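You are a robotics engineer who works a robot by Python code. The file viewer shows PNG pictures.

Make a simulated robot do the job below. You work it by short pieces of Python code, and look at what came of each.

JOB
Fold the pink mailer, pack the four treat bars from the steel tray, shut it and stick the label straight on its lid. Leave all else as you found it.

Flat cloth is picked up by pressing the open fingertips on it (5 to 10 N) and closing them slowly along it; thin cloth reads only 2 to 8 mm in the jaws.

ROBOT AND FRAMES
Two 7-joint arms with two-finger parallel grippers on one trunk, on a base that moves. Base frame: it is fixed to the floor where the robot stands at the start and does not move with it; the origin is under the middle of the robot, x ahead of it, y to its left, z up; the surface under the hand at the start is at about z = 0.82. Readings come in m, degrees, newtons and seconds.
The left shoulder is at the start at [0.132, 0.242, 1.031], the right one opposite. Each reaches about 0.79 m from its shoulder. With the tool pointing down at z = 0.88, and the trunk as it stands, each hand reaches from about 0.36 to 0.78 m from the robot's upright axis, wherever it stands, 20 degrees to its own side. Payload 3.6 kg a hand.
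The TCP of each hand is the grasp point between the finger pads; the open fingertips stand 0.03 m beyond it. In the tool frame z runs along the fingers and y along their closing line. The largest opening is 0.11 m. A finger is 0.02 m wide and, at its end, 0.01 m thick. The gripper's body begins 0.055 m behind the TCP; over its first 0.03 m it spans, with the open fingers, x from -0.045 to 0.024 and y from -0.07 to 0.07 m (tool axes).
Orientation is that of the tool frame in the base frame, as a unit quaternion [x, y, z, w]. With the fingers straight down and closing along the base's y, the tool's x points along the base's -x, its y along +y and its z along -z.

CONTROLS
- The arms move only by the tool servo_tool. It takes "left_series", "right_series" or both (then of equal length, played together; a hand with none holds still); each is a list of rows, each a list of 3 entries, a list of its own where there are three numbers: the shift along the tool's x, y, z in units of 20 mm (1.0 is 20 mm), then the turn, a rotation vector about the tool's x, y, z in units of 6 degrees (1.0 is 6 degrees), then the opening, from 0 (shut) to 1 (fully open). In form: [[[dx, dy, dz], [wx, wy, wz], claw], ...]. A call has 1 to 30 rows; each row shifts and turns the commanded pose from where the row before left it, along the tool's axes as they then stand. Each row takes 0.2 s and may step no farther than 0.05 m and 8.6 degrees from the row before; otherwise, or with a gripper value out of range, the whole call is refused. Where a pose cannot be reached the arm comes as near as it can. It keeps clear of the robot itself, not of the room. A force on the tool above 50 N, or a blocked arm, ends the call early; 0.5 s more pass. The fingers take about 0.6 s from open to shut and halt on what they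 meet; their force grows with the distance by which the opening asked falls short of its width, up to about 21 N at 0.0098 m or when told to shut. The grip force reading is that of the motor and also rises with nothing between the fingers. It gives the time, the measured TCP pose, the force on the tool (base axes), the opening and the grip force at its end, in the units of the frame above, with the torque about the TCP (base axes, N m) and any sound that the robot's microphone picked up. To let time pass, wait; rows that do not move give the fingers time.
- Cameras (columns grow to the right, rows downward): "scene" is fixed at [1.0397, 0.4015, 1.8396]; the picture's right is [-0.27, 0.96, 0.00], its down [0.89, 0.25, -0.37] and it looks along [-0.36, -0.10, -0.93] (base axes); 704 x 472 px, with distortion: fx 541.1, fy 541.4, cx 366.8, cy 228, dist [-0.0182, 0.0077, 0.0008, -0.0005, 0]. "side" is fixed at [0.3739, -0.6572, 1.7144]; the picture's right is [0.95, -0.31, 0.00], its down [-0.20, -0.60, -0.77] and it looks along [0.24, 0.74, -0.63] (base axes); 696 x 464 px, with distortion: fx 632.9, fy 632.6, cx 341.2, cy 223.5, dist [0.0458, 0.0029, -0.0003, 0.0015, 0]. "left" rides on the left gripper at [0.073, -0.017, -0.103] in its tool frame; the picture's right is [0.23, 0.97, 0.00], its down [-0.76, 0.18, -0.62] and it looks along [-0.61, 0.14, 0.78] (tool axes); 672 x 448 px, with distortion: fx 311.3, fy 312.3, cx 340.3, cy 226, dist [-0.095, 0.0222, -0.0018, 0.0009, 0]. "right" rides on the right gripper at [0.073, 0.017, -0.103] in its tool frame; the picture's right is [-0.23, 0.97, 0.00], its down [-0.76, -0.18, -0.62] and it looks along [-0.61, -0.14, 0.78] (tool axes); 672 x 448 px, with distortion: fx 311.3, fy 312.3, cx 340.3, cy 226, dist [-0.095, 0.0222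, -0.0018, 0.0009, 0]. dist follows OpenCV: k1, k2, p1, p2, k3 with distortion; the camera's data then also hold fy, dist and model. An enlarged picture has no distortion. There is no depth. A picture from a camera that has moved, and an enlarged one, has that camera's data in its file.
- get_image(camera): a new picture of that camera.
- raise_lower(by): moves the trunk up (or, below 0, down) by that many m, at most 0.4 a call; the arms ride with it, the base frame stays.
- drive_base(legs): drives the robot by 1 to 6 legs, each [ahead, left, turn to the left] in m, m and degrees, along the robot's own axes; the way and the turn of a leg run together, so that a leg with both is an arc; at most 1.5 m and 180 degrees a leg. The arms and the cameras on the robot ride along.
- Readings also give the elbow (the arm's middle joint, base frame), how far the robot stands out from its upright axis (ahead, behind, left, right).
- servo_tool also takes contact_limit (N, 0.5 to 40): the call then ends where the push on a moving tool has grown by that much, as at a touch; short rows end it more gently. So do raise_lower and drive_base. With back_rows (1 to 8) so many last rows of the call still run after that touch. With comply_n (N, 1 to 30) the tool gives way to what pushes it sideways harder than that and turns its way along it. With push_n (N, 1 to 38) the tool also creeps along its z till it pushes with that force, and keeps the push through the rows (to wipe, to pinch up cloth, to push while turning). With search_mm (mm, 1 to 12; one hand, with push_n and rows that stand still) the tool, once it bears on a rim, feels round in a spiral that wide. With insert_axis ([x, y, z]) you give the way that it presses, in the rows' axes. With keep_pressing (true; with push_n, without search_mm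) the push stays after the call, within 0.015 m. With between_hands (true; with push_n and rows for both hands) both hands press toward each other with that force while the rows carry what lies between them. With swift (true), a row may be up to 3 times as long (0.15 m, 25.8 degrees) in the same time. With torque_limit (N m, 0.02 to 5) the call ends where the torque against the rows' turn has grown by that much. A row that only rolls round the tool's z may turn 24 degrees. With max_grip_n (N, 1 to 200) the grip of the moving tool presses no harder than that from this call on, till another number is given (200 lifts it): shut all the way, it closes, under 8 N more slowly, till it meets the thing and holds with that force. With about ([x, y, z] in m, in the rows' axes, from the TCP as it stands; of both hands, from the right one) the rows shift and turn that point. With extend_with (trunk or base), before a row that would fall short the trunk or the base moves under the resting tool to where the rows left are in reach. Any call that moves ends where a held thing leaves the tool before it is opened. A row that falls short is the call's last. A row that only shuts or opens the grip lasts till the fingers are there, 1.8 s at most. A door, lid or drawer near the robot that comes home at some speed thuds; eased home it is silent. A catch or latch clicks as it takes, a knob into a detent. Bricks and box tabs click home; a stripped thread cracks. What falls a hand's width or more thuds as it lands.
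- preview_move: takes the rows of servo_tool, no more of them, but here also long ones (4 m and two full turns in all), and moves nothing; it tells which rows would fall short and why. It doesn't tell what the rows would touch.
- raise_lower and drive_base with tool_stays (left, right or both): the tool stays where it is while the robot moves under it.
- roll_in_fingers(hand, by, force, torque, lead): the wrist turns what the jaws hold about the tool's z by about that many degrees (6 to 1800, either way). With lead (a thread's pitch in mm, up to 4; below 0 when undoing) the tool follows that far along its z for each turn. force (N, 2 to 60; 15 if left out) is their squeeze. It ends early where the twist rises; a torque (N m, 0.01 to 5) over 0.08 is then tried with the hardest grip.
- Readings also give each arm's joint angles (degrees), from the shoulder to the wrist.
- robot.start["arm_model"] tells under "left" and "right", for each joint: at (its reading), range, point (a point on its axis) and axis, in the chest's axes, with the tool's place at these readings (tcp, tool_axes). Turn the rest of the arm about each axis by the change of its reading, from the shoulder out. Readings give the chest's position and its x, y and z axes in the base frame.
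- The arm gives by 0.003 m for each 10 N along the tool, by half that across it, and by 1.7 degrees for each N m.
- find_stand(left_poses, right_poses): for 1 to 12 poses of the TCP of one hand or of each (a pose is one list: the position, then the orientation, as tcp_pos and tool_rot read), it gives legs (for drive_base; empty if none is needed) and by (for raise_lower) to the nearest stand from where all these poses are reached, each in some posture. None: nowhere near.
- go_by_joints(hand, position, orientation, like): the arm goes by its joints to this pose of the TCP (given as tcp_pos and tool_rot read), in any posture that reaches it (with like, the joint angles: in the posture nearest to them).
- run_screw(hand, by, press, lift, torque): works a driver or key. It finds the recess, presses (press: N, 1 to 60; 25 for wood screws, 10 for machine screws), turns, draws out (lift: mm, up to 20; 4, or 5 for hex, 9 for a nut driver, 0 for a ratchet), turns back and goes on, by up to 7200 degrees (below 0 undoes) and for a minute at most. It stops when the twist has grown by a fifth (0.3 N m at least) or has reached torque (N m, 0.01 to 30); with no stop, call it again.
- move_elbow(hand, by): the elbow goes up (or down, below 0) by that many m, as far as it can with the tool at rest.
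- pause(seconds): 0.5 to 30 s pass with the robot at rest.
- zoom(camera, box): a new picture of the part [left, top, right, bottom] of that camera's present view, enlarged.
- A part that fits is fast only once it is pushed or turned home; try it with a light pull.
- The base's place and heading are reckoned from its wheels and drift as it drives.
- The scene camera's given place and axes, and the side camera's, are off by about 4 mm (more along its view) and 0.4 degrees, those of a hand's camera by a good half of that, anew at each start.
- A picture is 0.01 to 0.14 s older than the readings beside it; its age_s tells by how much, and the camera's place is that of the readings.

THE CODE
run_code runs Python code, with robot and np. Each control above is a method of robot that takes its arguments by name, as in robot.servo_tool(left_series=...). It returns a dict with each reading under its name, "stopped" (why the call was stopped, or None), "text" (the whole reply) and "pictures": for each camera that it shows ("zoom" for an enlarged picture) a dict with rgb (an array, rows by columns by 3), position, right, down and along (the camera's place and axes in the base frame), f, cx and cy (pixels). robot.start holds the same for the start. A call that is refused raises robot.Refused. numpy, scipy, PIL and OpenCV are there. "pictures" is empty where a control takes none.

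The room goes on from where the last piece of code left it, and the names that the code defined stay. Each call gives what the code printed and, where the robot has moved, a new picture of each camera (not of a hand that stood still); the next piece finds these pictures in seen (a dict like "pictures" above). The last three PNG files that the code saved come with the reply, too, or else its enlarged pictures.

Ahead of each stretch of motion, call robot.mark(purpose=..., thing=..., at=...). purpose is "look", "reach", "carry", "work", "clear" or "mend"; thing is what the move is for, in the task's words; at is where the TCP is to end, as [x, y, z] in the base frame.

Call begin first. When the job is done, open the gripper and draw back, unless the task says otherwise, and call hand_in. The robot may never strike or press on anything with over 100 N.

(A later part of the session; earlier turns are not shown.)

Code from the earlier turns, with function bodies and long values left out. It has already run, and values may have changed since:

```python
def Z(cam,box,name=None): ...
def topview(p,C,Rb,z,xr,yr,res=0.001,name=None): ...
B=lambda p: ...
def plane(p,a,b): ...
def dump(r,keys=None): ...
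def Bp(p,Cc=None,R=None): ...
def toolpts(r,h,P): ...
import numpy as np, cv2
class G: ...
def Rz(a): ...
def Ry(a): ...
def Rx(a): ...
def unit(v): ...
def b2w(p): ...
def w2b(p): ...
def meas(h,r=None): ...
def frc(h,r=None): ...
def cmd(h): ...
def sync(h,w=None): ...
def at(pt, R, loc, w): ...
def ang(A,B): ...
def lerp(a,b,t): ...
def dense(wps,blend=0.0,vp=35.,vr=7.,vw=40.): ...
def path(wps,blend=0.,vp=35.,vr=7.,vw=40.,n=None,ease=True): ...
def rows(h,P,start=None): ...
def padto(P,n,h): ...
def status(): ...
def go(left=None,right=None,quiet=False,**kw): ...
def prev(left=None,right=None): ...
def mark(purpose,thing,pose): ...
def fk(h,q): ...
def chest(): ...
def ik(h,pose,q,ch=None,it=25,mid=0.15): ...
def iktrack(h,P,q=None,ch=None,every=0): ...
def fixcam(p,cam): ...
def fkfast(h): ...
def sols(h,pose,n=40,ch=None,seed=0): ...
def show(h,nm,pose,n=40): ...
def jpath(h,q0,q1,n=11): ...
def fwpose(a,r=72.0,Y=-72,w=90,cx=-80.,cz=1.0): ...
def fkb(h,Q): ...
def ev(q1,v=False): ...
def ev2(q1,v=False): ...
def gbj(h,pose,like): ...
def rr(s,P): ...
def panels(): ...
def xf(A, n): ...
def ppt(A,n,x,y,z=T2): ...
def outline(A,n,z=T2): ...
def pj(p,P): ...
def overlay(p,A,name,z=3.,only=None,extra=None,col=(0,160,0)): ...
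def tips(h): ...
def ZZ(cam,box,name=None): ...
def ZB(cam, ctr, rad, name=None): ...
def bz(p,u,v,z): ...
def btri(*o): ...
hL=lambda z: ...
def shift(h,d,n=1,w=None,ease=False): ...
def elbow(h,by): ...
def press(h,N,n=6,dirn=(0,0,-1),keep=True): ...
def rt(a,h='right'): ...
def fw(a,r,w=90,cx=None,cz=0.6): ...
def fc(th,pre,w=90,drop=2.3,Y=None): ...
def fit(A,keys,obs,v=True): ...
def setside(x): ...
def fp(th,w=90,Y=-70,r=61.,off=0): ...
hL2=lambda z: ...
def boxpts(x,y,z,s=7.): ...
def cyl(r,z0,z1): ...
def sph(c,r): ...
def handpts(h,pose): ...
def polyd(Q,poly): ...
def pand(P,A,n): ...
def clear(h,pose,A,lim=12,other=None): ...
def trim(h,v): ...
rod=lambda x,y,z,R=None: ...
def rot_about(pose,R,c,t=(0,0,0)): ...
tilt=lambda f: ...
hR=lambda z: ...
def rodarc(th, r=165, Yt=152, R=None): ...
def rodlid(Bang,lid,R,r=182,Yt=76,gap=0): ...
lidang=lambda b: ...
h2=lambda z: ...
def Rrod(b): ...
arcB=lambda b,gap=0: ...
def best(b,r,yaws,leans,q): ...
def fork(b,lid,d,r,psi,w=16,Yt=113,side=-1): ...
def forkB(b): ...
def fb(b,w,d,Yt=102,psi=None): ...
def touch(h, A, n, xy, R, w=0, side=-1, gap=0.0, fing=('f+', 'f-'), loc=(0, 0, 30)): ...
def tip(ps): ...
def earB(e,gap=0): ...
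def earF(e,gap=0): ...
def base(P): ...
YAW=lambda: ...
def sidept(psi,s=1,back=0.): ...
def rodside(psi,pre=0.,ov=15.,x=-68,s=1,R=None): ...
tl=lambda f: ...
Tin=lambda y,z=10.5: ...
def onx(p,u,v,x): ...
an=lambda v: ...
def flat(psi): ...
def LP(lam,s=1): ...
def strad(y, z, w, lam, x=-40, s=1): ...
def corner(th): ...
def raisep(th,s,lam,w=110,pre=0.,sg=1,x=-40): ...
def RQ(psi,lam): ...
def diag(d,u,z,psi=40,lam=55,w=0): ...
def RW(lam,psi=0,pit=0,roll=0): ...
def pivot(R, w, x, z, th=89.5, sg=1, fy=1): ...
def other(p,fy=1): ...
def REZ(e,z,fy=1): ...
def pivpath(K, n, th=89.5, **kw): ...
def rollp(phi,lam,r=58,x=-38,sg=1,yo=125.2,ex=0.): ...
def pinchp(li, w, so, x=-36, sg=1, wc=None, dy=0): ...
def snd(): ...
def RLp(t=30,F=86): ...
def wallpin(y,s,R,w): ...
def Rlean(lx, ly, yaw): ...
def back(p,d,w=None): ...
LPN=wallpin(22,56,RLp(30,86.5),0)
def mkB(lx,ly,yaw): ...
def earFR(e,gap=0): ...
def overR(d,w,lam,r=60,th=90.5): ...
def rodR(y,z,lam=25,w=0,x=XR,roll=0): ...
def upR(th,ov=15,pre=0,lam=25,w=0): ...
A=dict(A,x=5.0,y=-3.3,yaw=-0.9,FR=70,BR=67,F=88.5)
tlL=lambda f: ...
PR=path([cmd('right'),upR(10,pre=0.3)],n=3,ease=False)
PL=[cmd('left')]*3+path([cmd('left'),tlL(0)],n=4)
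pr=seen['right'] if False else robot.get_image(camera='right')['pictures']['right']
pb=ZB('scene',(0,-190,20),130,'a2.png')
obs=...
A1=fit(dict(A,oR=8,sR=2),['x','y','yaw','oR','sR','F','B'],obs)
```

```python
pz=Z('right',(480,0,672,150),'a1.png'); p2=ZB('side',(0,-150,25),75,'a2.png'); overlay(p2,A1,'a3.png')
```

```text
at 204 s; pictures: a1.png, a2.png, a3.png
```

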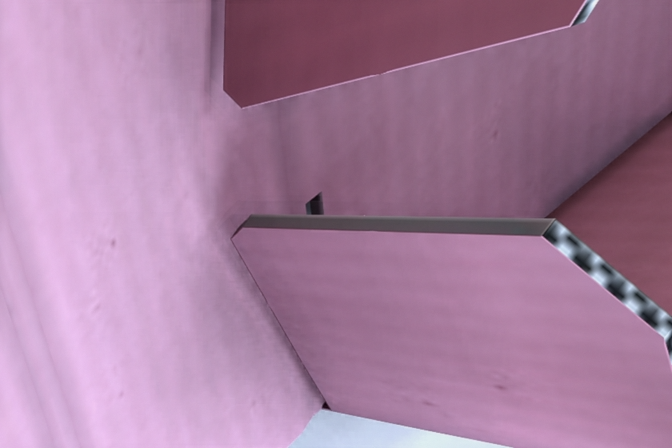

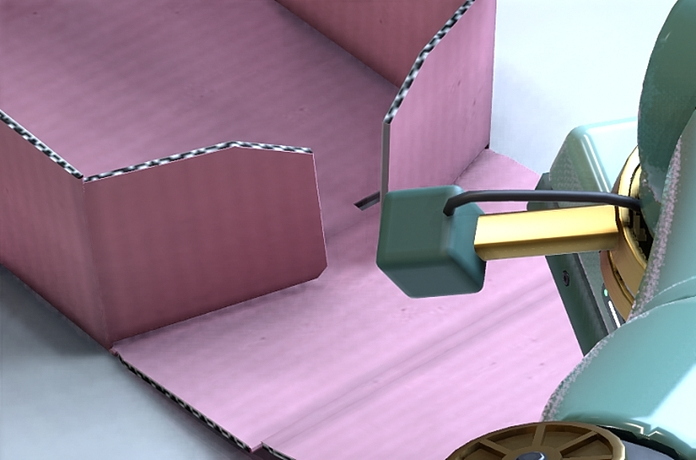

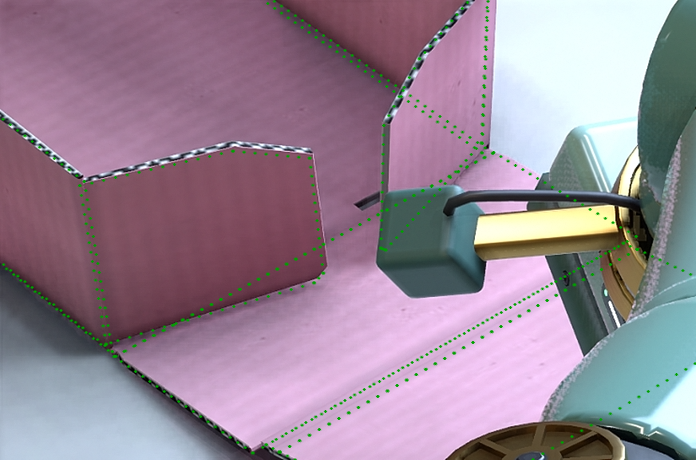

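```python
A=dict(A1,oR=0,sR=0,iR=0)
def upR(th,ov=12,pre=0,lam=25,w=0):
    a=np.radians(th);l=np.radians(lam);u=np.array([np.cos(a),np.sin(a)]);n=np.array([np.sin(a),-np.cos(a)])
    E=np.array([124,1.5])+150*u+1.5*n
    T=E-ov*(np.array([np.sin(l),np.cos(l)]) if th<90-lam else u)-pre*u
    return rodR(T[0],T[1],lam,w,roll=np.interp(th,[30,70],[18,0]),x=-8)
print(cmd('right')[0],upR(8.5,10,0.5)[0])
W=[cmd('right')]+[upR(t,ov,pre,lam) for t,ov,pre,lam in [(12,10.5,0.8,26),(16,11,1.2,27),(20,11.5,1.6,28),(25,12,2,29),(30,12.5,2.5,30),(36,13,2.5,30)]]
P=path(W,n=10)
iktrack('right',P)
mark('work','right side wall of the mailer',upR(90))
go(right=P)
pb=ZB('scene',(0,-170,30),130,'a2.png');p2=ZB('side',(0,-170,35),110,'a3.png')
```

```text
[ -12.635  -292.5043   34.2872] [ -10.4375 -293.3442   34.9148]
right ik worst 0.0 min margin 22.0 q [ 134.   55. -114.  106.  -74.   76. -150.] elbow [-242. -532.  286.]
left tcp [-73.2  23.7  58.1] err [1.9 2.5 1.9] rot err [ 0.7 -0.3  0.2] F,T [-2.5  1.3 18.8] [0.05 0.02 0.03] w 0.0025 20.9 q [93.5, 47.6, -70.9, 133.8, -120.1, 87.1, -27.5] elb [-114.  398.  160.]
right tcp [ -10.8 -263.6   96.7] err [-1.   1.2  1.1] rot err [ 0.2  0.4 -0.1] F,T [-0.5 -2.3 -2.4] [-0.05  0.02  0.02] w 0.0002 16.3 q [134.6, 55.2, -114.8, 106.8, -73.5, 75.6, -149.9] elb [-241. -529.  286.]
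t 206.9 stopped None chest [-401.  -33.  216.] ["right joints allow a turn about the tool's z of: [330.0, -20.0]"]
at 207 s; pictures: scene, right, side, a2.png, a3.png
```

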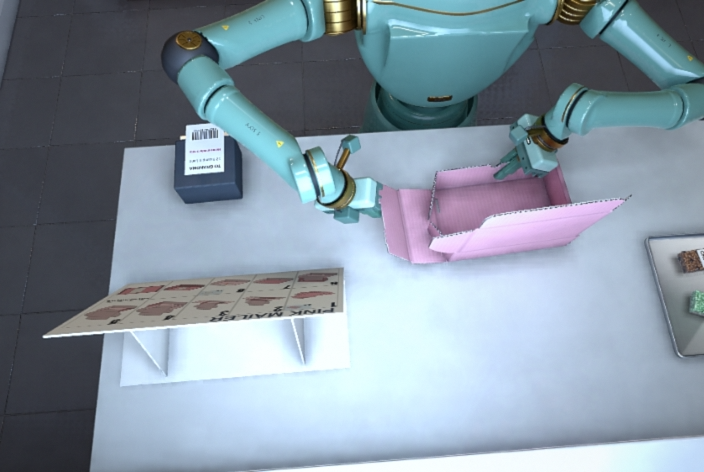

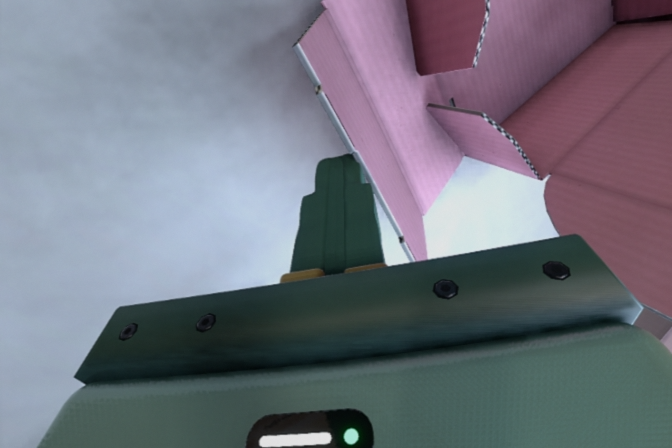

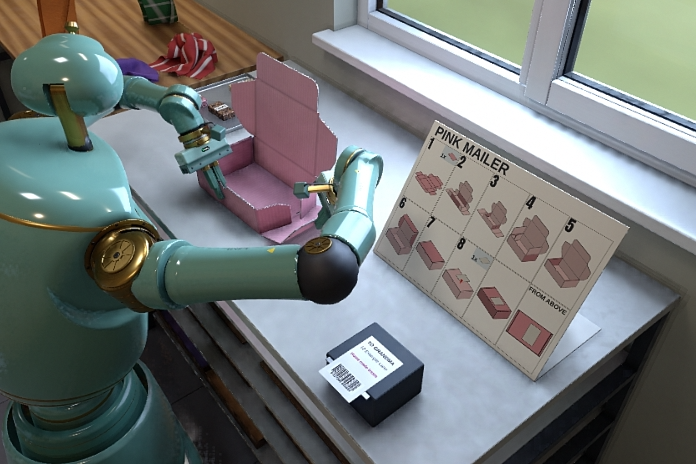

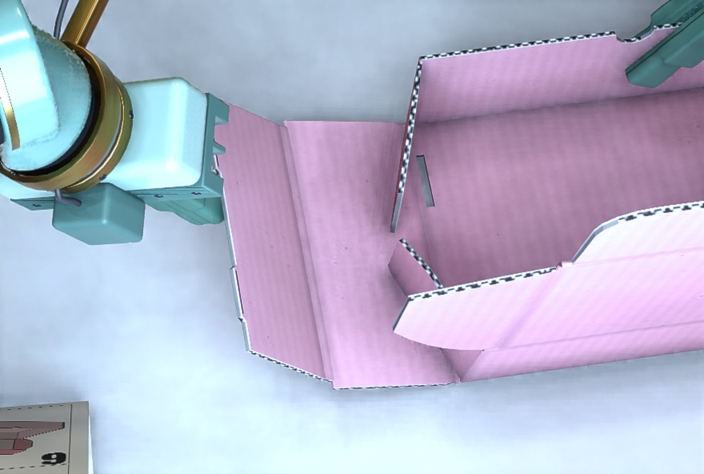

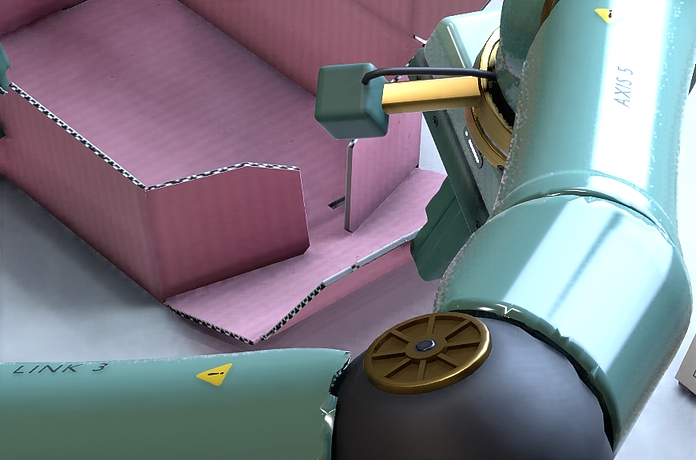

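```python
pr=seen['right']
obs=[(pr,296,45,'iR',(-73.3,-274,1.5)),(pr,464,156,'base',(80,-124,2)),(pr,424,216,'oR',(80.5,-197,3)),
(pb,248,350,'iR',(73.3,-274,1.5)),(pb,457,383,'base',(80,-124,1.5)),(pb,284,122,'oR',(-80.5,-197,3)),(pb,333,388,'oR',(80.5,-197,2)),(pb,421,58,'F',(-152,-120,1.5)),(pb,394,331,'dR',(220.5,-176,1.5)),
(p2,252,343,'oR',(-80.5,-197,1.5)),(p2,322,286,'iR',(-73.3,-274,1.5)),(p2,165,303,'base',(-80,-124,1.5)),(p2,299,168,'FR',(-135,-194.5,1.5)),(pb,393,231,'FR',(-86,-194.5,1.5)),(pb,402,240,'BR',(135,-194.5,1.5))]
A1=fit(dict(A,oR=20,sR=15,iR=12),['x','y','yaw','oR','sR','F','B','FR','BR'],obs)
print(tips('right'),ppt(A1,'iR',-8,-274,0))
```

```text
{'x': 5.7, 'y': -0.7, 'yaw': -0.9, 'oR': 17.9, 'sR': 23.2, 'F': 85.9, 'B': 85.1, 'FR': 71.6, 'BR': 67.6} res mm [-1.3 -0.9 -3.   1.1 -0.4 -1.9  1.3  0.9 -0.6  0.6  1.7 -0.4  1.4  0.6  0.5  0.2  0.1 -0.3  0.3  0.3  0.8 -0.3  1.2  2.1 -1.4  1.2  0.1  0.6  0.6
  1. ]
[[ -20.391  -246.036    72.2166]
 [ -20.4463 -246.2022   72.12  ]
 [  -1.1692 -250.7975   69.415 ]
 [  -1.2244 -250.9637   69.3184]] [  -6.0997 -242.5148   83.616 ]
at 207 s; pictures: none, as the robot has not moved
```

```python
A=dict(A1,x=5.0,y=-1.0,yaw=-0.8,oR=0,sR=0,iR=0)
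def flapR(T,th=0,r=257,lam=28,roll=14):
    i=max(10,T-135);AA=dict(A,oR=th,sR=T-i,iR=i)
    return touch('right',AA,'iR',(-8,-r),LP(lam,-1)@Rz(roll),side=-1,loc=(0,10 if T<140 else 4,30)),AA
c0=cmd('right')
W=[c0,(c0[0]+c0[1][:,2]*14+np.array([0,3,0]),c0[1],0)]+[flapR(T,th,r,lam,ro)[0] for T,th,r,lam,ro in [(68,9,254,29,17),(85,6,255,28,15),(102,3,256,27,14),(120,1,256,26,12),(135,0,255,25,10),(150,0,253,24,10),(160,0,252,24,10),(169,0,251,24,10)]]
for p in W: print(tip(p),{k:v for k,v in clear('right',p,dict(A,FR=88,BR=88,sR=135,iR=40),lim=14,other=cmd('left')).items() if k[-2:] not in ('iR','sR','oR')})
P=path(W,n=14)
iktrack('right',P)
mark('work','right inner wall of the mailer',P[-1])
go(right=P)
pb=ZB('scene',(0,-150,30),130,'a2.png');p2=ZB('side',(0,-150,35),110,'a3.png')
```

```text
[ -10. -250.   70.] {}
[ -10. -240.   57.] {}
[  -9. -224.   62.] {}
[  -9. -211.   63.] {}
[  -8. -196.   59.] {}
[  -8. -180.   51.] {}
[  -7. -168.   41.] {}
[  -6. -155.   31.] {}
[  -6. -152.   24.] {}
[  -6. -151.   19.] {'f-:table': 13.8}
right ik worst 0.0 min margin 22.6 q [ 129.   38. -115.  108.  -80.   63. -133.] elbow [-172. -468.  292.]
left tcp [-73.3  23.7  58.1] err [1.8 2.6 1.9] rot err [ 0.7 -0.6  0.2] F,T [-0.2 -1.  20.4] [ 0.07 -0.1   0.05] w 0.0025 20.9 q [93.7, 47.6, -70.8, 134.1, -120.2, 87.3, -27.3] elb [-116.  397.  159.]
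right tcp [  -6.5 -164.5   48.9] err [-0.5 -0.9  2.6] rot err [ 0.   0.1 -0.3] F,T [ 0.6 -4.   2.3] [-0.1  -0.02  0.01] w 0.0002 16.4 q [130.4, 38.1, -115.3, 108.7, -79.6, 63.1, -132.5] elb [-172. -469.  295.]
t 210.0 stopped None chest [-401.  -32.  216.] ["right joints allow a turn about the tool's z of: [320.0, -40.0]"]
at 210 s; pictures: scene, right, side, a2.png, a3.png
```

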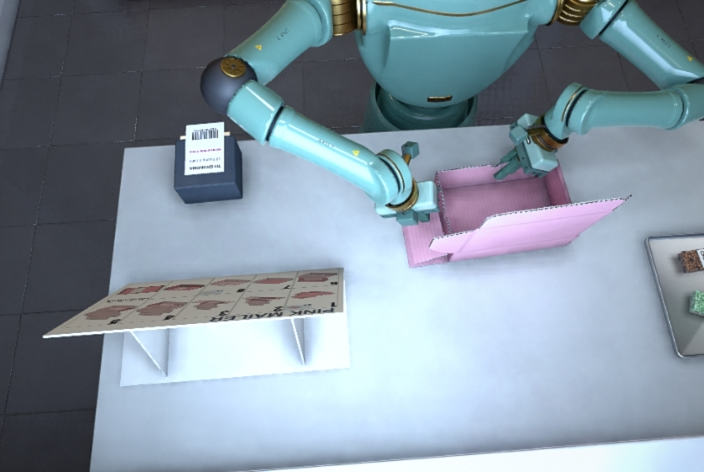

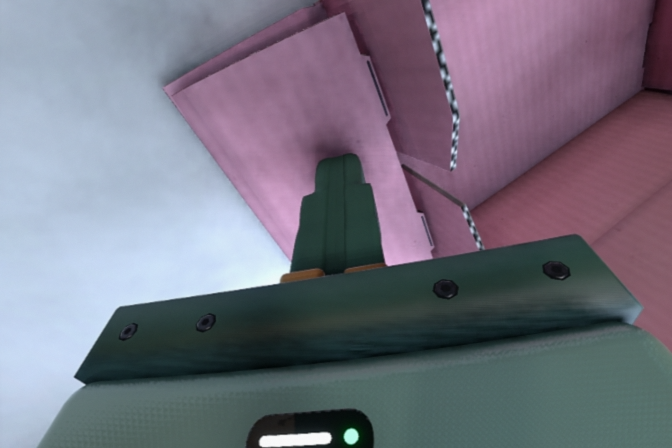

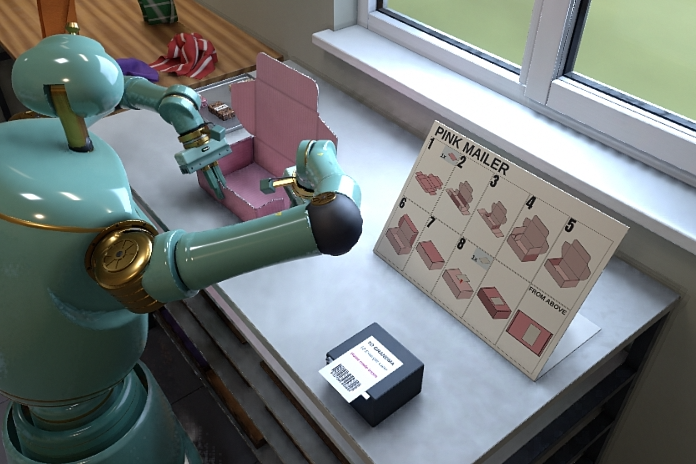

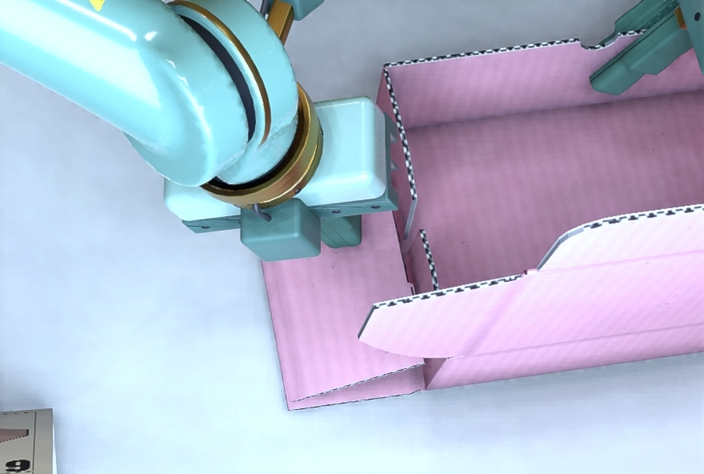

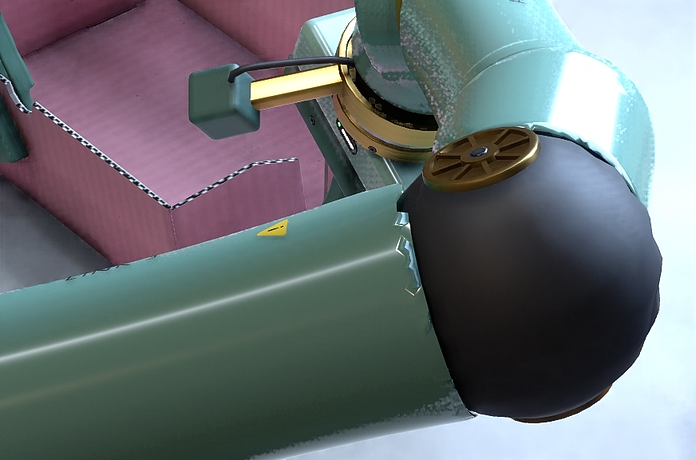

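```python
def stR(y,z,w=110,lam=35,roll=10,x=-10):
    R=LP(lam,-1)@Rz(roll);p=at(base((x,-y,z)),R,(0,-w/2,30),w)
    return (p[0]-LP(lam,-1)[:,1]*10*abs(np.sin(np.radians(roll))),R,w)
A2=dict(A,oR=0,sR=70,iR=13,FR=72,BR=68)
W=[cmd('right')]+[flapR(T,0,r,lam,ro)[0] for T,r,lam,ro in [(158,252,24,10),(145,253,25,10),(130,255,26,10),(112,256,27,10),(95,256,28,10),(78,256,30,10)]]
mid=lerp(W[-1],stR(236,70),0.4); mid=(mid[0]+np.array([0,-14,26]),mid[1],28)
W+=[mid,stR(236,60),stR(222,36)]
P=path(W,blend=10,vp=22,vr=7,vw=22)
for p in P[-13:]: print(tip(p),round(p[2]),clear('right',p,A2,lim=11,other=cmd('left')))
iktrack('right',P+path([P[-1],stR(203,8),stR(190,8),stR(170,42),stR(126,60,104,37,0)]),every=4)
```

```text
[  -6. -155.   30.] 0 {'f+:FR': -0.4, 'f+:BR': 9.0, 'f-:FR': 11.0, 'f-:iR': 9.8}
[  -7. -172.   44.] 0 {'f-:iR': -0.4}
[  -7. -191.   53.] 0 {'f+:iR': 2.9, 'f-:iR': -1.5}
[  -8. -212.   55.] 0 {'f+:iR': -1.5, 'f-:iR': 4.2}
[  -7. -224.   67.] 8 {'f+:iR': 0.0}
[  -5. -225.   89.] 22 {}
[  -3. -220.   96.] 44 {}
[  -1. -211.   94.] 66 {}
[   0. -203.   92.] 88 {}
[   2. -191.   85.] 109 {}
[   2. -183.   72.] 110 {}
[   2. -180.   66.] 110 {}
   0 [ 131.   39. -115.  108.  -79.   64. -134.] 0.0 0.0 elb [-177. -471.  297.]
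   4 [ 133.   52. -113.  107.  -73.   72. -151.] 0.0 0.0 elb [-229. -522.  287.]
   8 [ 132.   50. -109.  105.  -70.   73. -150.] 0.0 0.0 elb [-220. -515.  289.]
   12 [ 126.   47. -109.  106.  -72.   64. -145.] 0.0 0.0 elb [-199. -503.  273.]
   16 [ 128.   37. -105.  107.  -71.   60. -141.] 0.0 0.0 elb [-168. -463.  292.]
right ik worst 0.0 min margin 19.5 q [ 128.   36. -104.  107.  -71.   60. -141.] elbow [-166. -459.  293.]
at 210 s; pictures: none, as the robot has not moved
```

```python
trim('right',(0,0,0.8))
W[0]=cmd('right')
P=path(W,blend=10,vp=20,vr=7,vw=22)
mark('reach','right side wall of the mailer',stR(203,8))
go(right=P)
pb=ZB('scene',(0,-150,30),130,'a2.png');p2=ZB('side',(0,-150,35),110,'a3.png')
```

```text
left tcp [-73.4  23.8  58. ] err [1.7 2.6 1.8] rot err [ 0.6 -0.6  0.3] F,T [ 0.7 -1.1 21.1] [ 0.03 -0.1   0.05] w 0.0025 20.7 q [93.5, 47.6, -70.8, 134.1, -120.3, 87.1, -27.3] elb [-118.  400.  160.]
right tcp [   2.7 -197.1   92.2] err [0.9 0.2 1.6] rot err [ 0.   0.1 -0.4] F,T [ 0.2  0.4 -0.2] [-0.01  0.02  0.01] w 0.1095 0.1 q [129.7, 47.7, -111.0, 106.2, -69.5, 65.8, -146.8] elb [-203. -505.  283.]
t 213.7 stopped None chest [-401.  -32.  216.] ["right joints allow a turn about the tool's z of: [340.0, -20.0]"]
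at 214 s; pictures: scene, right, side, a2.png, a3.png
```

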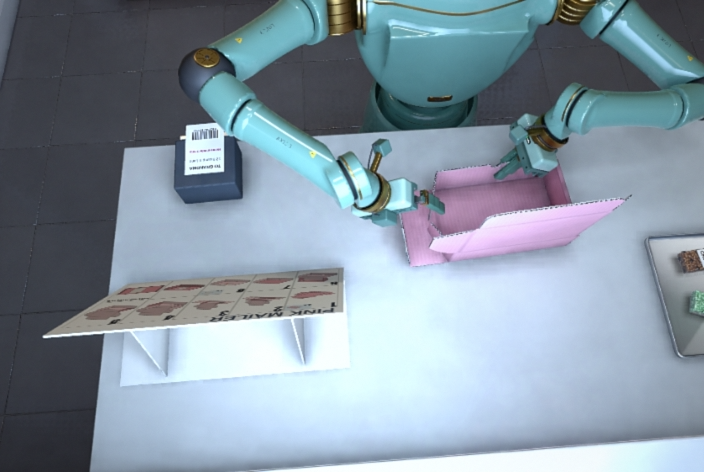

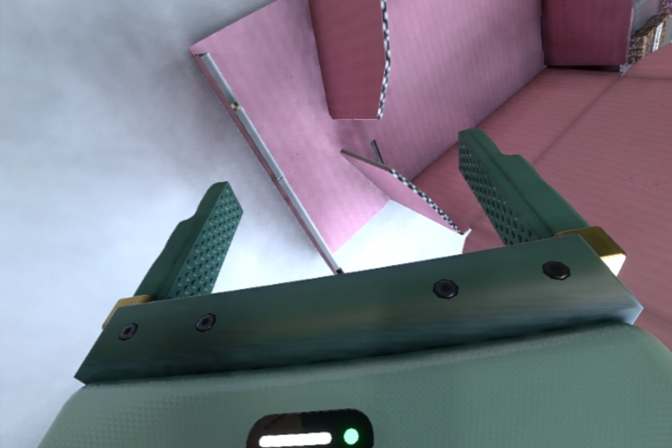

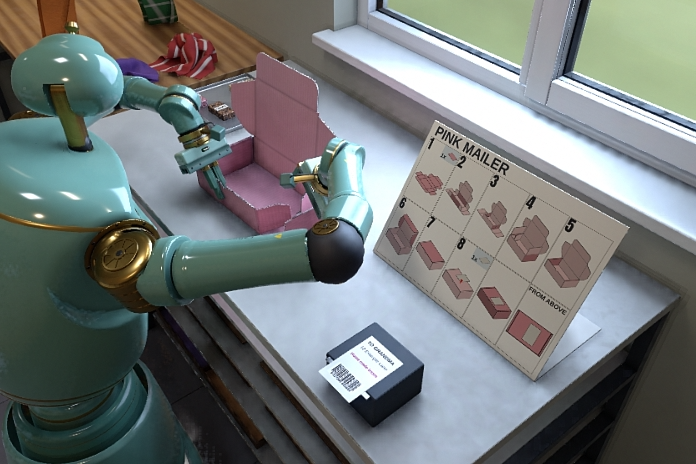

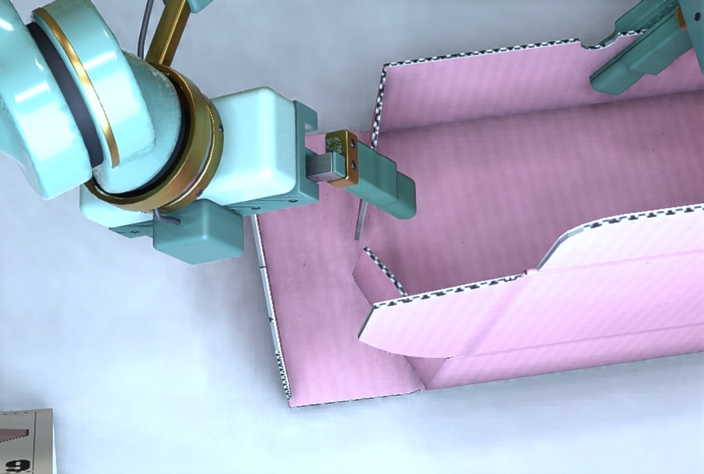

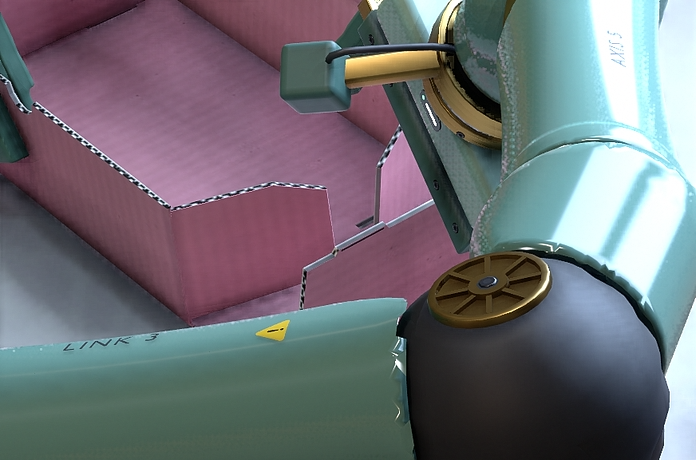

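```python
pr=seen['right']
obs=[(pr,204,55,'iR',(-73.3,-274,1.5)),(pr,389,200,'base',(80,-124,2)),(pr,190,49,'oR',(-80.5,-197,1.5)),
(pb,277,353,'iR',(73.3,-274,1.5)),(pb,425,390,'base',(80,-124,1.5)),(pb,290,406,'oR',(80.5,-197,1.5)),(pb,385,65,'F',(-152,-120,1.5)),(pb,359,338,'dR',(220.5,-176,1.5)),
(p2,304,268,'iR',(-73.3,-274,1.5)),(p2,191,325,'base',(-80,-124,1.5)),(p2,326,188,'FR',(-135,-194.5,1.5)),(pb,366,248,'BR',(135,-194.5,1.5))]
A1=fit(A2,['x','y','yaw','oR','sR','F','B','FR','BR'],obs)
A=dict(A1,oR=0)
m=meas('left'); lp0=(m[0].copy(),LPN[1],0)
c=cmd('left'); trim('left',(m[0]-c[0])+np.array([0.3,-0.8,-8.0]))
pvl=base((0,125.5,0))
trim('right',(0.6,0,1.0))
PL=path([cmd('left'),tlL(0),tlL(1)],n=6)
PR=path([cmd('right'),stR(210,20),stR(204,9)],blend=6,n=6)
print(clear('right',PR[-1],A,lim=9))
go(left=PL,right=PR)
pr=robot.get_image(camera='right')['pictures']['right'];pb=ZB('scene',(0,-170,20),130,'a2.png')
```

```text
{'x': 6.1, 'y': -0.1, 'yaw': -0.7, 'oR': 5.9, 'sR': 63.5, 'F': 85.3, 'B': 85.6, 'FR': 71.0, 'BR': 67.2} res mm [-0.7 -0.8 -1.6  0.3 -0.6 -2.   1.3 -0.3 -1.6  1.5  1.9  1.   0.8  0.5  0.6 -0.6  1.3  0.5  1.6  1.3 -1.2  0.7  0.9  1.5]
{'f-:sR': 3.6, 'f-:iR': 3.4, 'f-:table': 0.8}
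left tcp [-74.8  26.5  66.1] err [-1.4 -1.1  0.3] rot err [1.1 0.1 0.2] F,T [-0.   0.4 -0.7] [ 0.07  0.04 -0.01] w 0.0025 21.6 q [91.8, 50.0, -68.0, 134.6, -116.9, 84.5, -28.3] elb [-124.  405.  158.]
right tcp [   4.3 -178.    62.5] err [ 0.8  0.4 -1.1] rot err [-0.1  0.1 -0.5] F,T [-0.2 -0.5  0.8] [-0.01  0.03  0.  ] w 0.1095 0.0 q [126.0, 44.9, -111.3, 106.7, -71.3, 60.5, -143.1] elb [-190. -491.  272.]
t 215.7 stopped None chest [-400.  -31.  216.] ["left joints allow a turn about the tool's z of: [150.0, -240.0]", "right joints allow a turn about the tool's z of: [340.0, -30.0]"]
at 216 s; pictures: scene, right, left, side, a2.png
```

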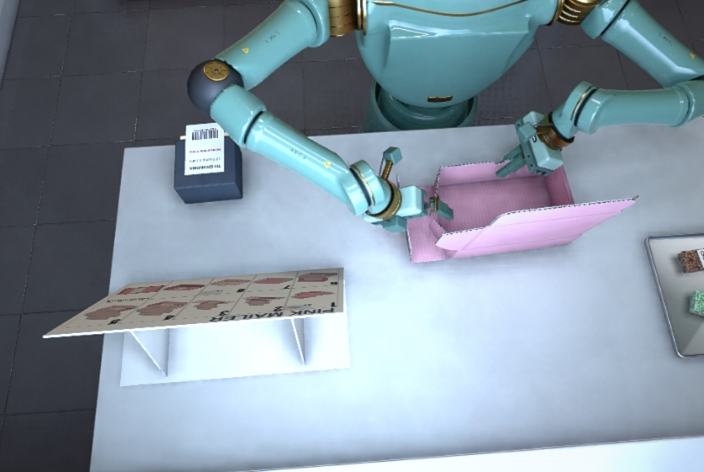

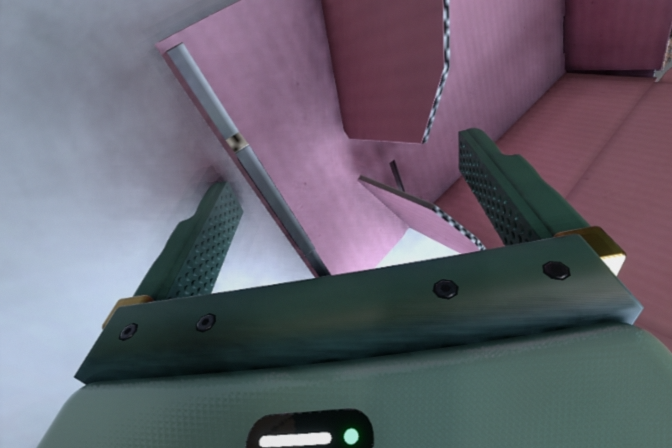

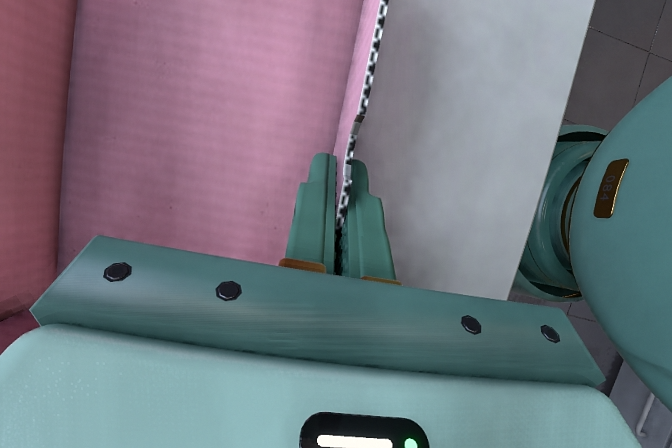

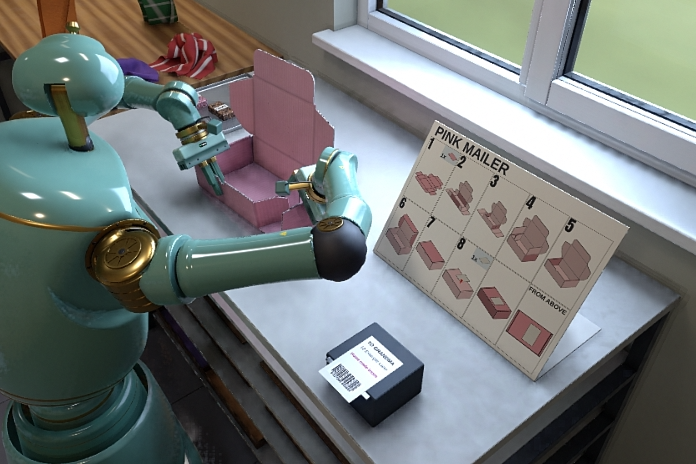

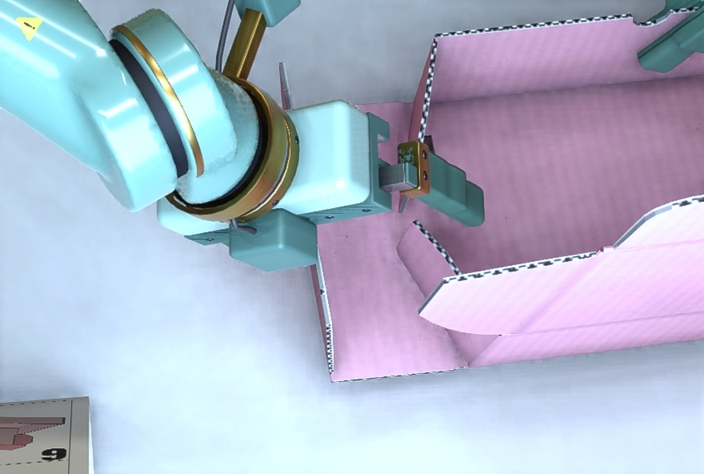

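```python
print(btri((pr,180,47),(pb,280,63)), btri((pr,408,229),(pb,467,367)))
for z in (20,24,28): print(bz(pb,332,381,z),bz(pr,157,44,z))
trim('right',(0.4,0.3,-0.6)); trim('left',(-0.7,-0.6,0))
PR=path([cmd('right'),stR(188,9.5)],n=4,ease=False)
PL=[cmd('left')]*1+path([cmd('left'),tlL(0)],n=6)
mark('work','right side wall of the mailer',PR[-1])
go(left=PL,right=PR,quiet=True)
press('left',20,n=5)
pr=robot.get_image(camera='right')['pictures']['right'];pb=ZB('scene',(0,-170,20),130,'a2.png');p2=ZB('side',(-40,-160,35),90,'a3.png')
```

```text
(array([ -68.6, -202.8,  110.3]), [0.0006, 0.0006]) (array([  82.8, -123.6,   18.4]), [0.0003, 0.0003])
[  79.4 -197.1   20. ] [ -78.6 -194.3   20. ]
[  80.7 -197.7   24. ] [ -78.2 -194.8   24. ]
[  81.9 -198.2   28. ] [ -77.9 -195.2   28. ]
left tcp [-74.9  25.5  57.1] err [-1.5  1.8 -0.9] rot err [ 0.4 -0.3 -0.2] F,T [-1.8 -0.4 20.1] [ 0.18 -0.05  0.01] w 0.0025 20.7 q [93.7, 48.1, -70.1, 134.2, -119.3, 87.2, -28.0] elb [-116.  396.  158.]
right tcp [   2.7 -163.1   64. ] err [-0.9 -0.8 -0.1] rot err [-0.2  0.1 -0.2] F,T [ 1.8 -1.4 -1.8] [-0.04 -0.08  0.07] w 0.1099 0.9 q [127.8, 42.7, -112.4, 107.3, -70.2, 58.5, -140.6] elb [-183. -489.  277.]
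t 218.6 stopped None chest [-399.  -32.  213.] ["left joints allow a turn about the tool's z of: [150.0, -230.0]"]
at 219 s; pictures: scene, right, left, side, a2.png, a3.png
```

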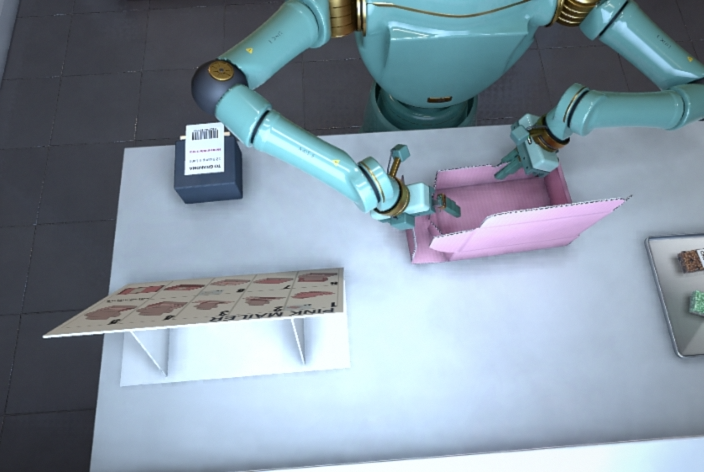

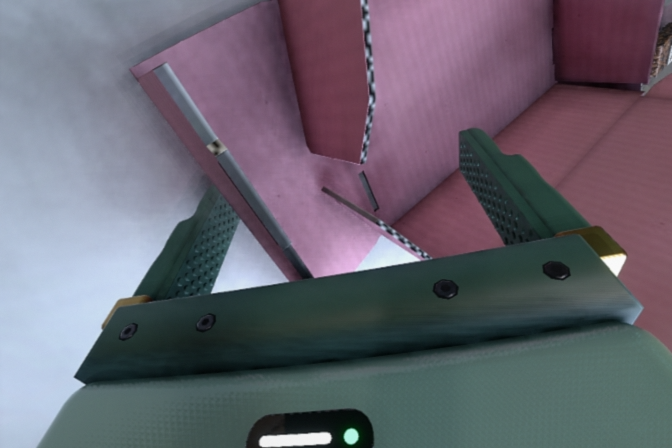

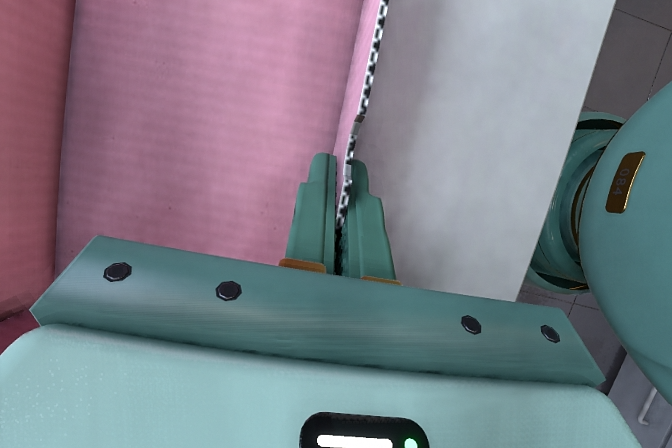

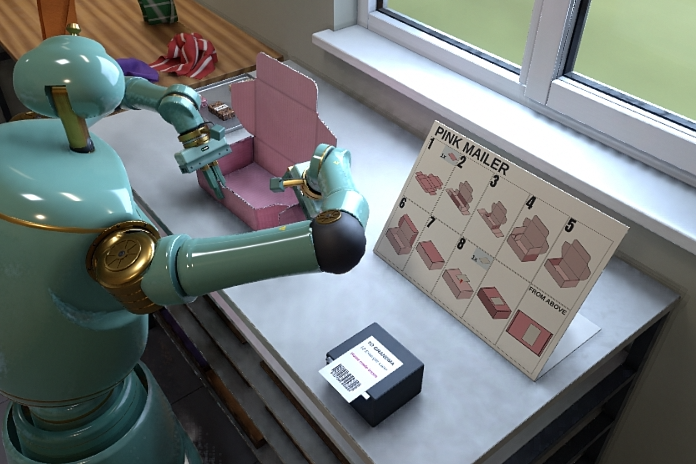

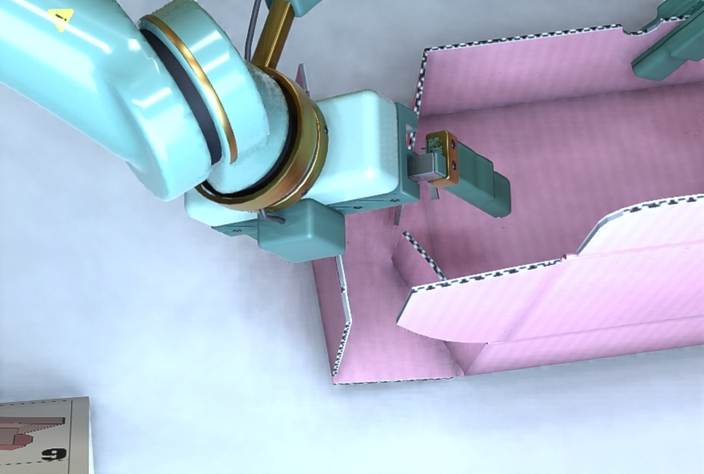

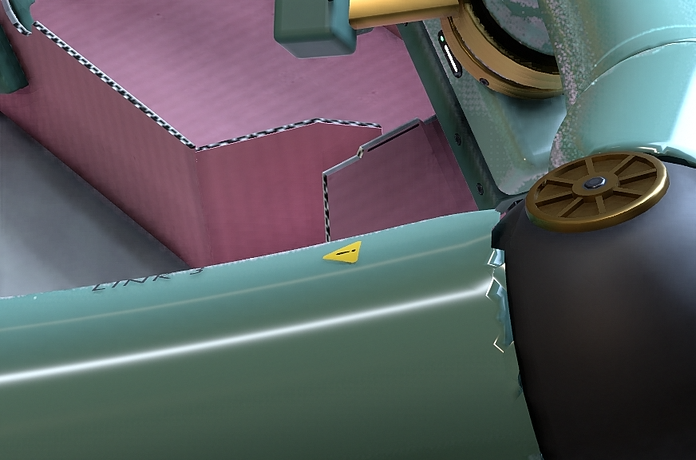

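```python
def raiseR(th,s,lam,w=110,pre=0.,x=-10):
    C=corner(th);l=np.radians(lam);a=np.radians(th)
    T=C-s*np.array([np.sin(l),np.cos(l)]);n=np.array([np.sin(a),-np.cos(a)])
    d=(T-np.array([124,1.5]))@n-1.5
    if d<0: T=T-d*n
    T=T-pre*np.array([np.cos(a),np.sin(a)])
    return stR(T[0],T[1],w,lam,roll=np.interp(th,[25,70],[10,0]),x=x)
A=dict(A,x=5.0,y=0.3)
W=[cmd('right')]+[raiseR(th,s,35,pre=pre) for th,s,pre in [(19,13,1.2),(23,13,2),(27,13.2,2.5),(32,13.5,2.5),(39,14,2),(47,14.5,1.2),(55,15,0.5)]]
P=path(W,n=11)
iktrack('right',P)
mark('work','right side wall of the mailer',raiseR(89,15,36))
go(right=P); snd()
pb=ZB('scene',(0,-130,30),130,'a2.png');p2=ZB('side',(-20,-140,45),100,'a3.png')
```

```text
right ik worst 0.0 min margin 29.8 q [ 131.   39. -109.  107.  -69.   61. -142.] elbow [-176. -470.  297.]
left tcp [-73.8  28.6  56.6] err [-0.4  4.8 -1.4] rot err [ 0.5 -0.9  1.3] F,T [-4.7 23.1 16.8] [-0.13 -0.35  0.39] w 0.0026 21.6 q [93.4, 49.2, -70.0, 135.2, -120.2, 87.2, -26.8] elb [-119.  401.  159.]
right tcp [  -1.9 -139.6  103.1] err [ 1.5 -8.8 -0.9] rot err [-1.7 -0.3  0.2] F,T [  5.6 -26.9  -6.3] [-0.95 -0.29  0.47] w 0.11 1.3 q [131.6, 39.3, -109.3, 107.4, -70.8, 62.4, -142.7] elb [-176. -471.  299.]
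t 221.1 stopped None chest [-399.  -32.  213.] ["right joints allow a turn about the tool's z of: [350.0, -30.0]"]
extra: []
at 221 s; pictures: scene, right, left, side, a2.png, a3.png
```

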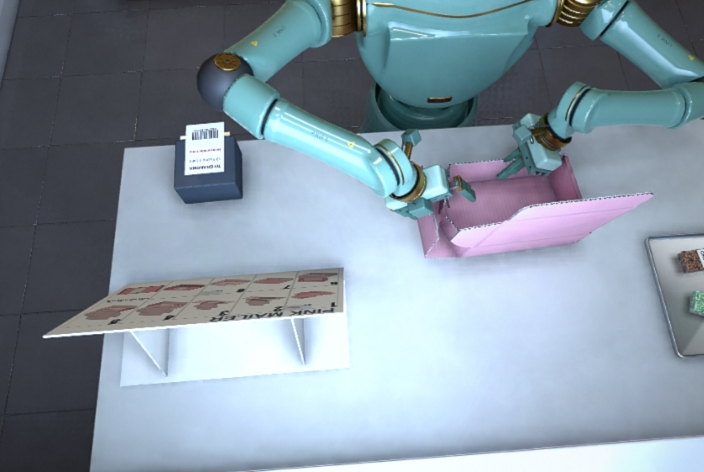

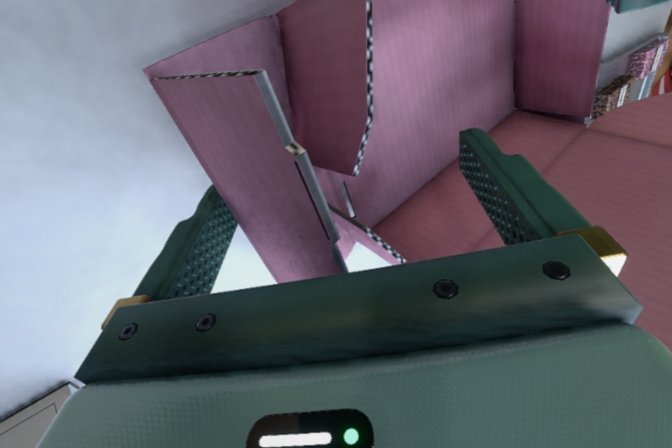

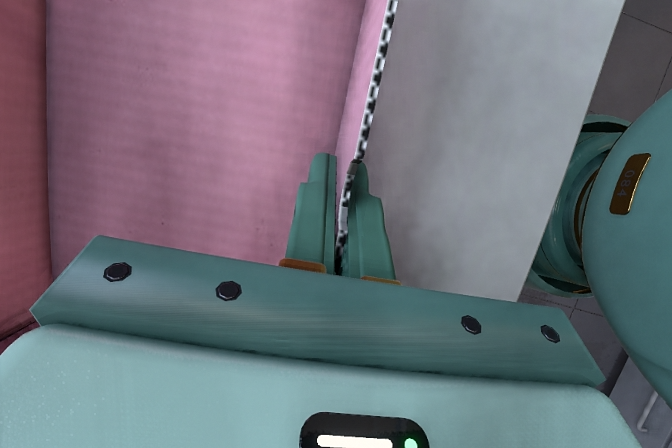

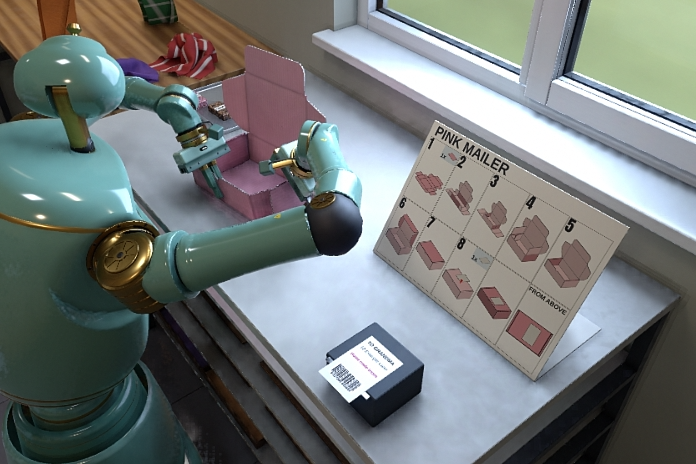

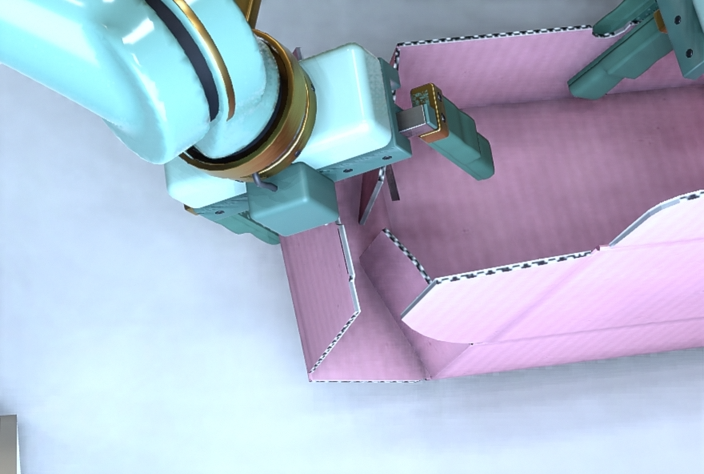

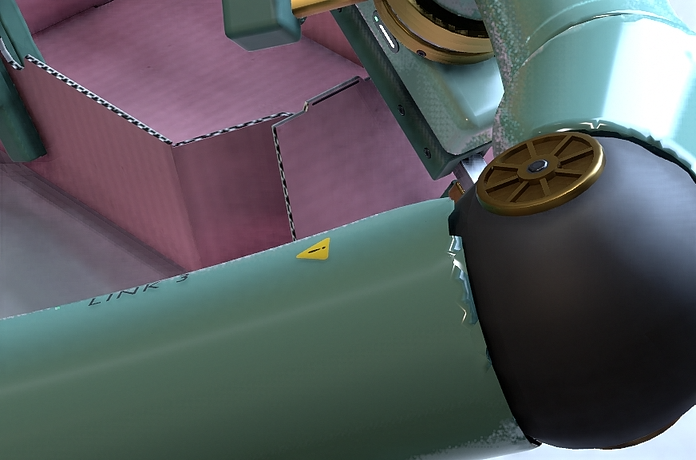

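```python
pr=seen['right']
print('front corner',btri((pr,146,70),(p2,0,0)) if False else '', 'flap tip',btri((pr,260,72),(p2,275,127)))
print('F top',btri((pb,399,44),(p2,172,146)))
print('ear FR tip bot',btri((pr,303,162),(pb,360,224)))
for z in (30,40,50,55): print(z,bz(pb,310,380,z),bz(pr,146,70,z))
for z in (5,10,15,20,25): print(z,bz(pb,428,379,z),bz(pr,277,13,z))
print(tips('right'))
pz=Z('right',(240,100,440,280),'a1.png');pc=ZB('scene',(0,0,40),230,'a2.png')
```

```text
front corner  flap tip (array([ -66.4, -156.5,  133.9]), [0.0006, 0.0006])
F top (array([-79.7, -97.5,  98.9]), [0.0006, 0.0006])
ear FR tip bot (array([  -2.9, -127.3,   44.4]), [0.0004, 0.0004])
30 [  76.2 -169.9   30. ] [ -72.3 -173.1   30. ]
40 [  79.4 -171.5   40. ] [ -72.4 -173.3   40. ]
50 [  82.5 -173.2   50. ] [ -72.6 -173.5   50. ]
55 [  84.1 -174.    55. ] [ -72.7 -173.6   55. ]
5 [  78.  -101.7    5. ] [-72.6 -94.6   5. ]
10 [  79.5 -102.8   10. ] [-72.7 -96.8  10. ]
15 [  81. -104.   15.] [-72.7 -98.9  15. ]
20 [  82.6 -105.1   20. ] [ -72.8 -101.    20. ]
25 [  84.1 -106.3   25. ] [ -72.9 -103.1   25. ]
[[  -8.1836  -76.7269  108.4528]
 [ -15.0522 -168.4483   48.1203]
 [  11.7764  -77.8803  107.934 ]
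 [   4.9078 -169.6017   47.6014]]
at 221 s; pictures: a1.png, a2.png
```

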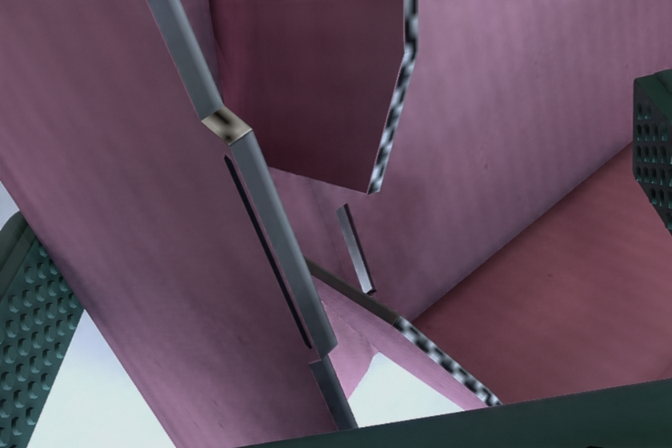

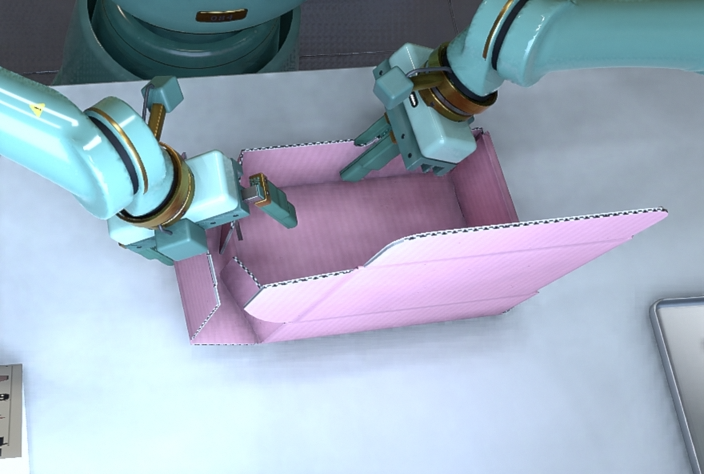

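```python
A=dict(A,y=15.5,x=5.0)
tgt=stR(188,10.5)
c0=cmd('right')
m1=lerp(c0,tgt,0.15);m1=(m1[0]+np.array([0,-3,0]),m1[1],110)
P=path([c0,m1,tgt],n=9)
mark('mend','right side wall of the mailer',tgt)
go(right=P+[tgt]*2); snd()
pb=ZB('scene',(0,0,30),220,'a2.png');p2=ZB('side',(-20,0,45),170,'a3.png')
```

```text
left tcp [-75.1  24.8  44.7] err [ -1.7   1.  -13.3] rot err [ 1.4 -0.7  0.4] F,T [-0.6 -2.  19.4] [ 0.49 -0.09  0.2 ] w 0.0026 21.0 q [92.7, 47.8, -71.7, 134.4, -121.8, 86.9, -27.1] elb [-113.  398.  157.]
right tcp [   0.8 -147.6   66.8] err [-1.8 -0.9  1.7] rot err [ 0.2  0.3 -0.4] F,T [-1.8 -1.1 -1.5] [-0.06 -0.01  0.  ] w 0.1101 0.6 q [127.7, 40.7, -112.1, 107.2, -69.9, 57.1, -138.2] elb [-175. -477.  281.]
t 224.0 stopped None chest [-399.  -32.  213.] ["right joints allow a turn about the tool's z of: [340.0, -30.0]"]
extra: []
at 224 s; pictures: scene, right, left, side, a2.png, a3.png
```

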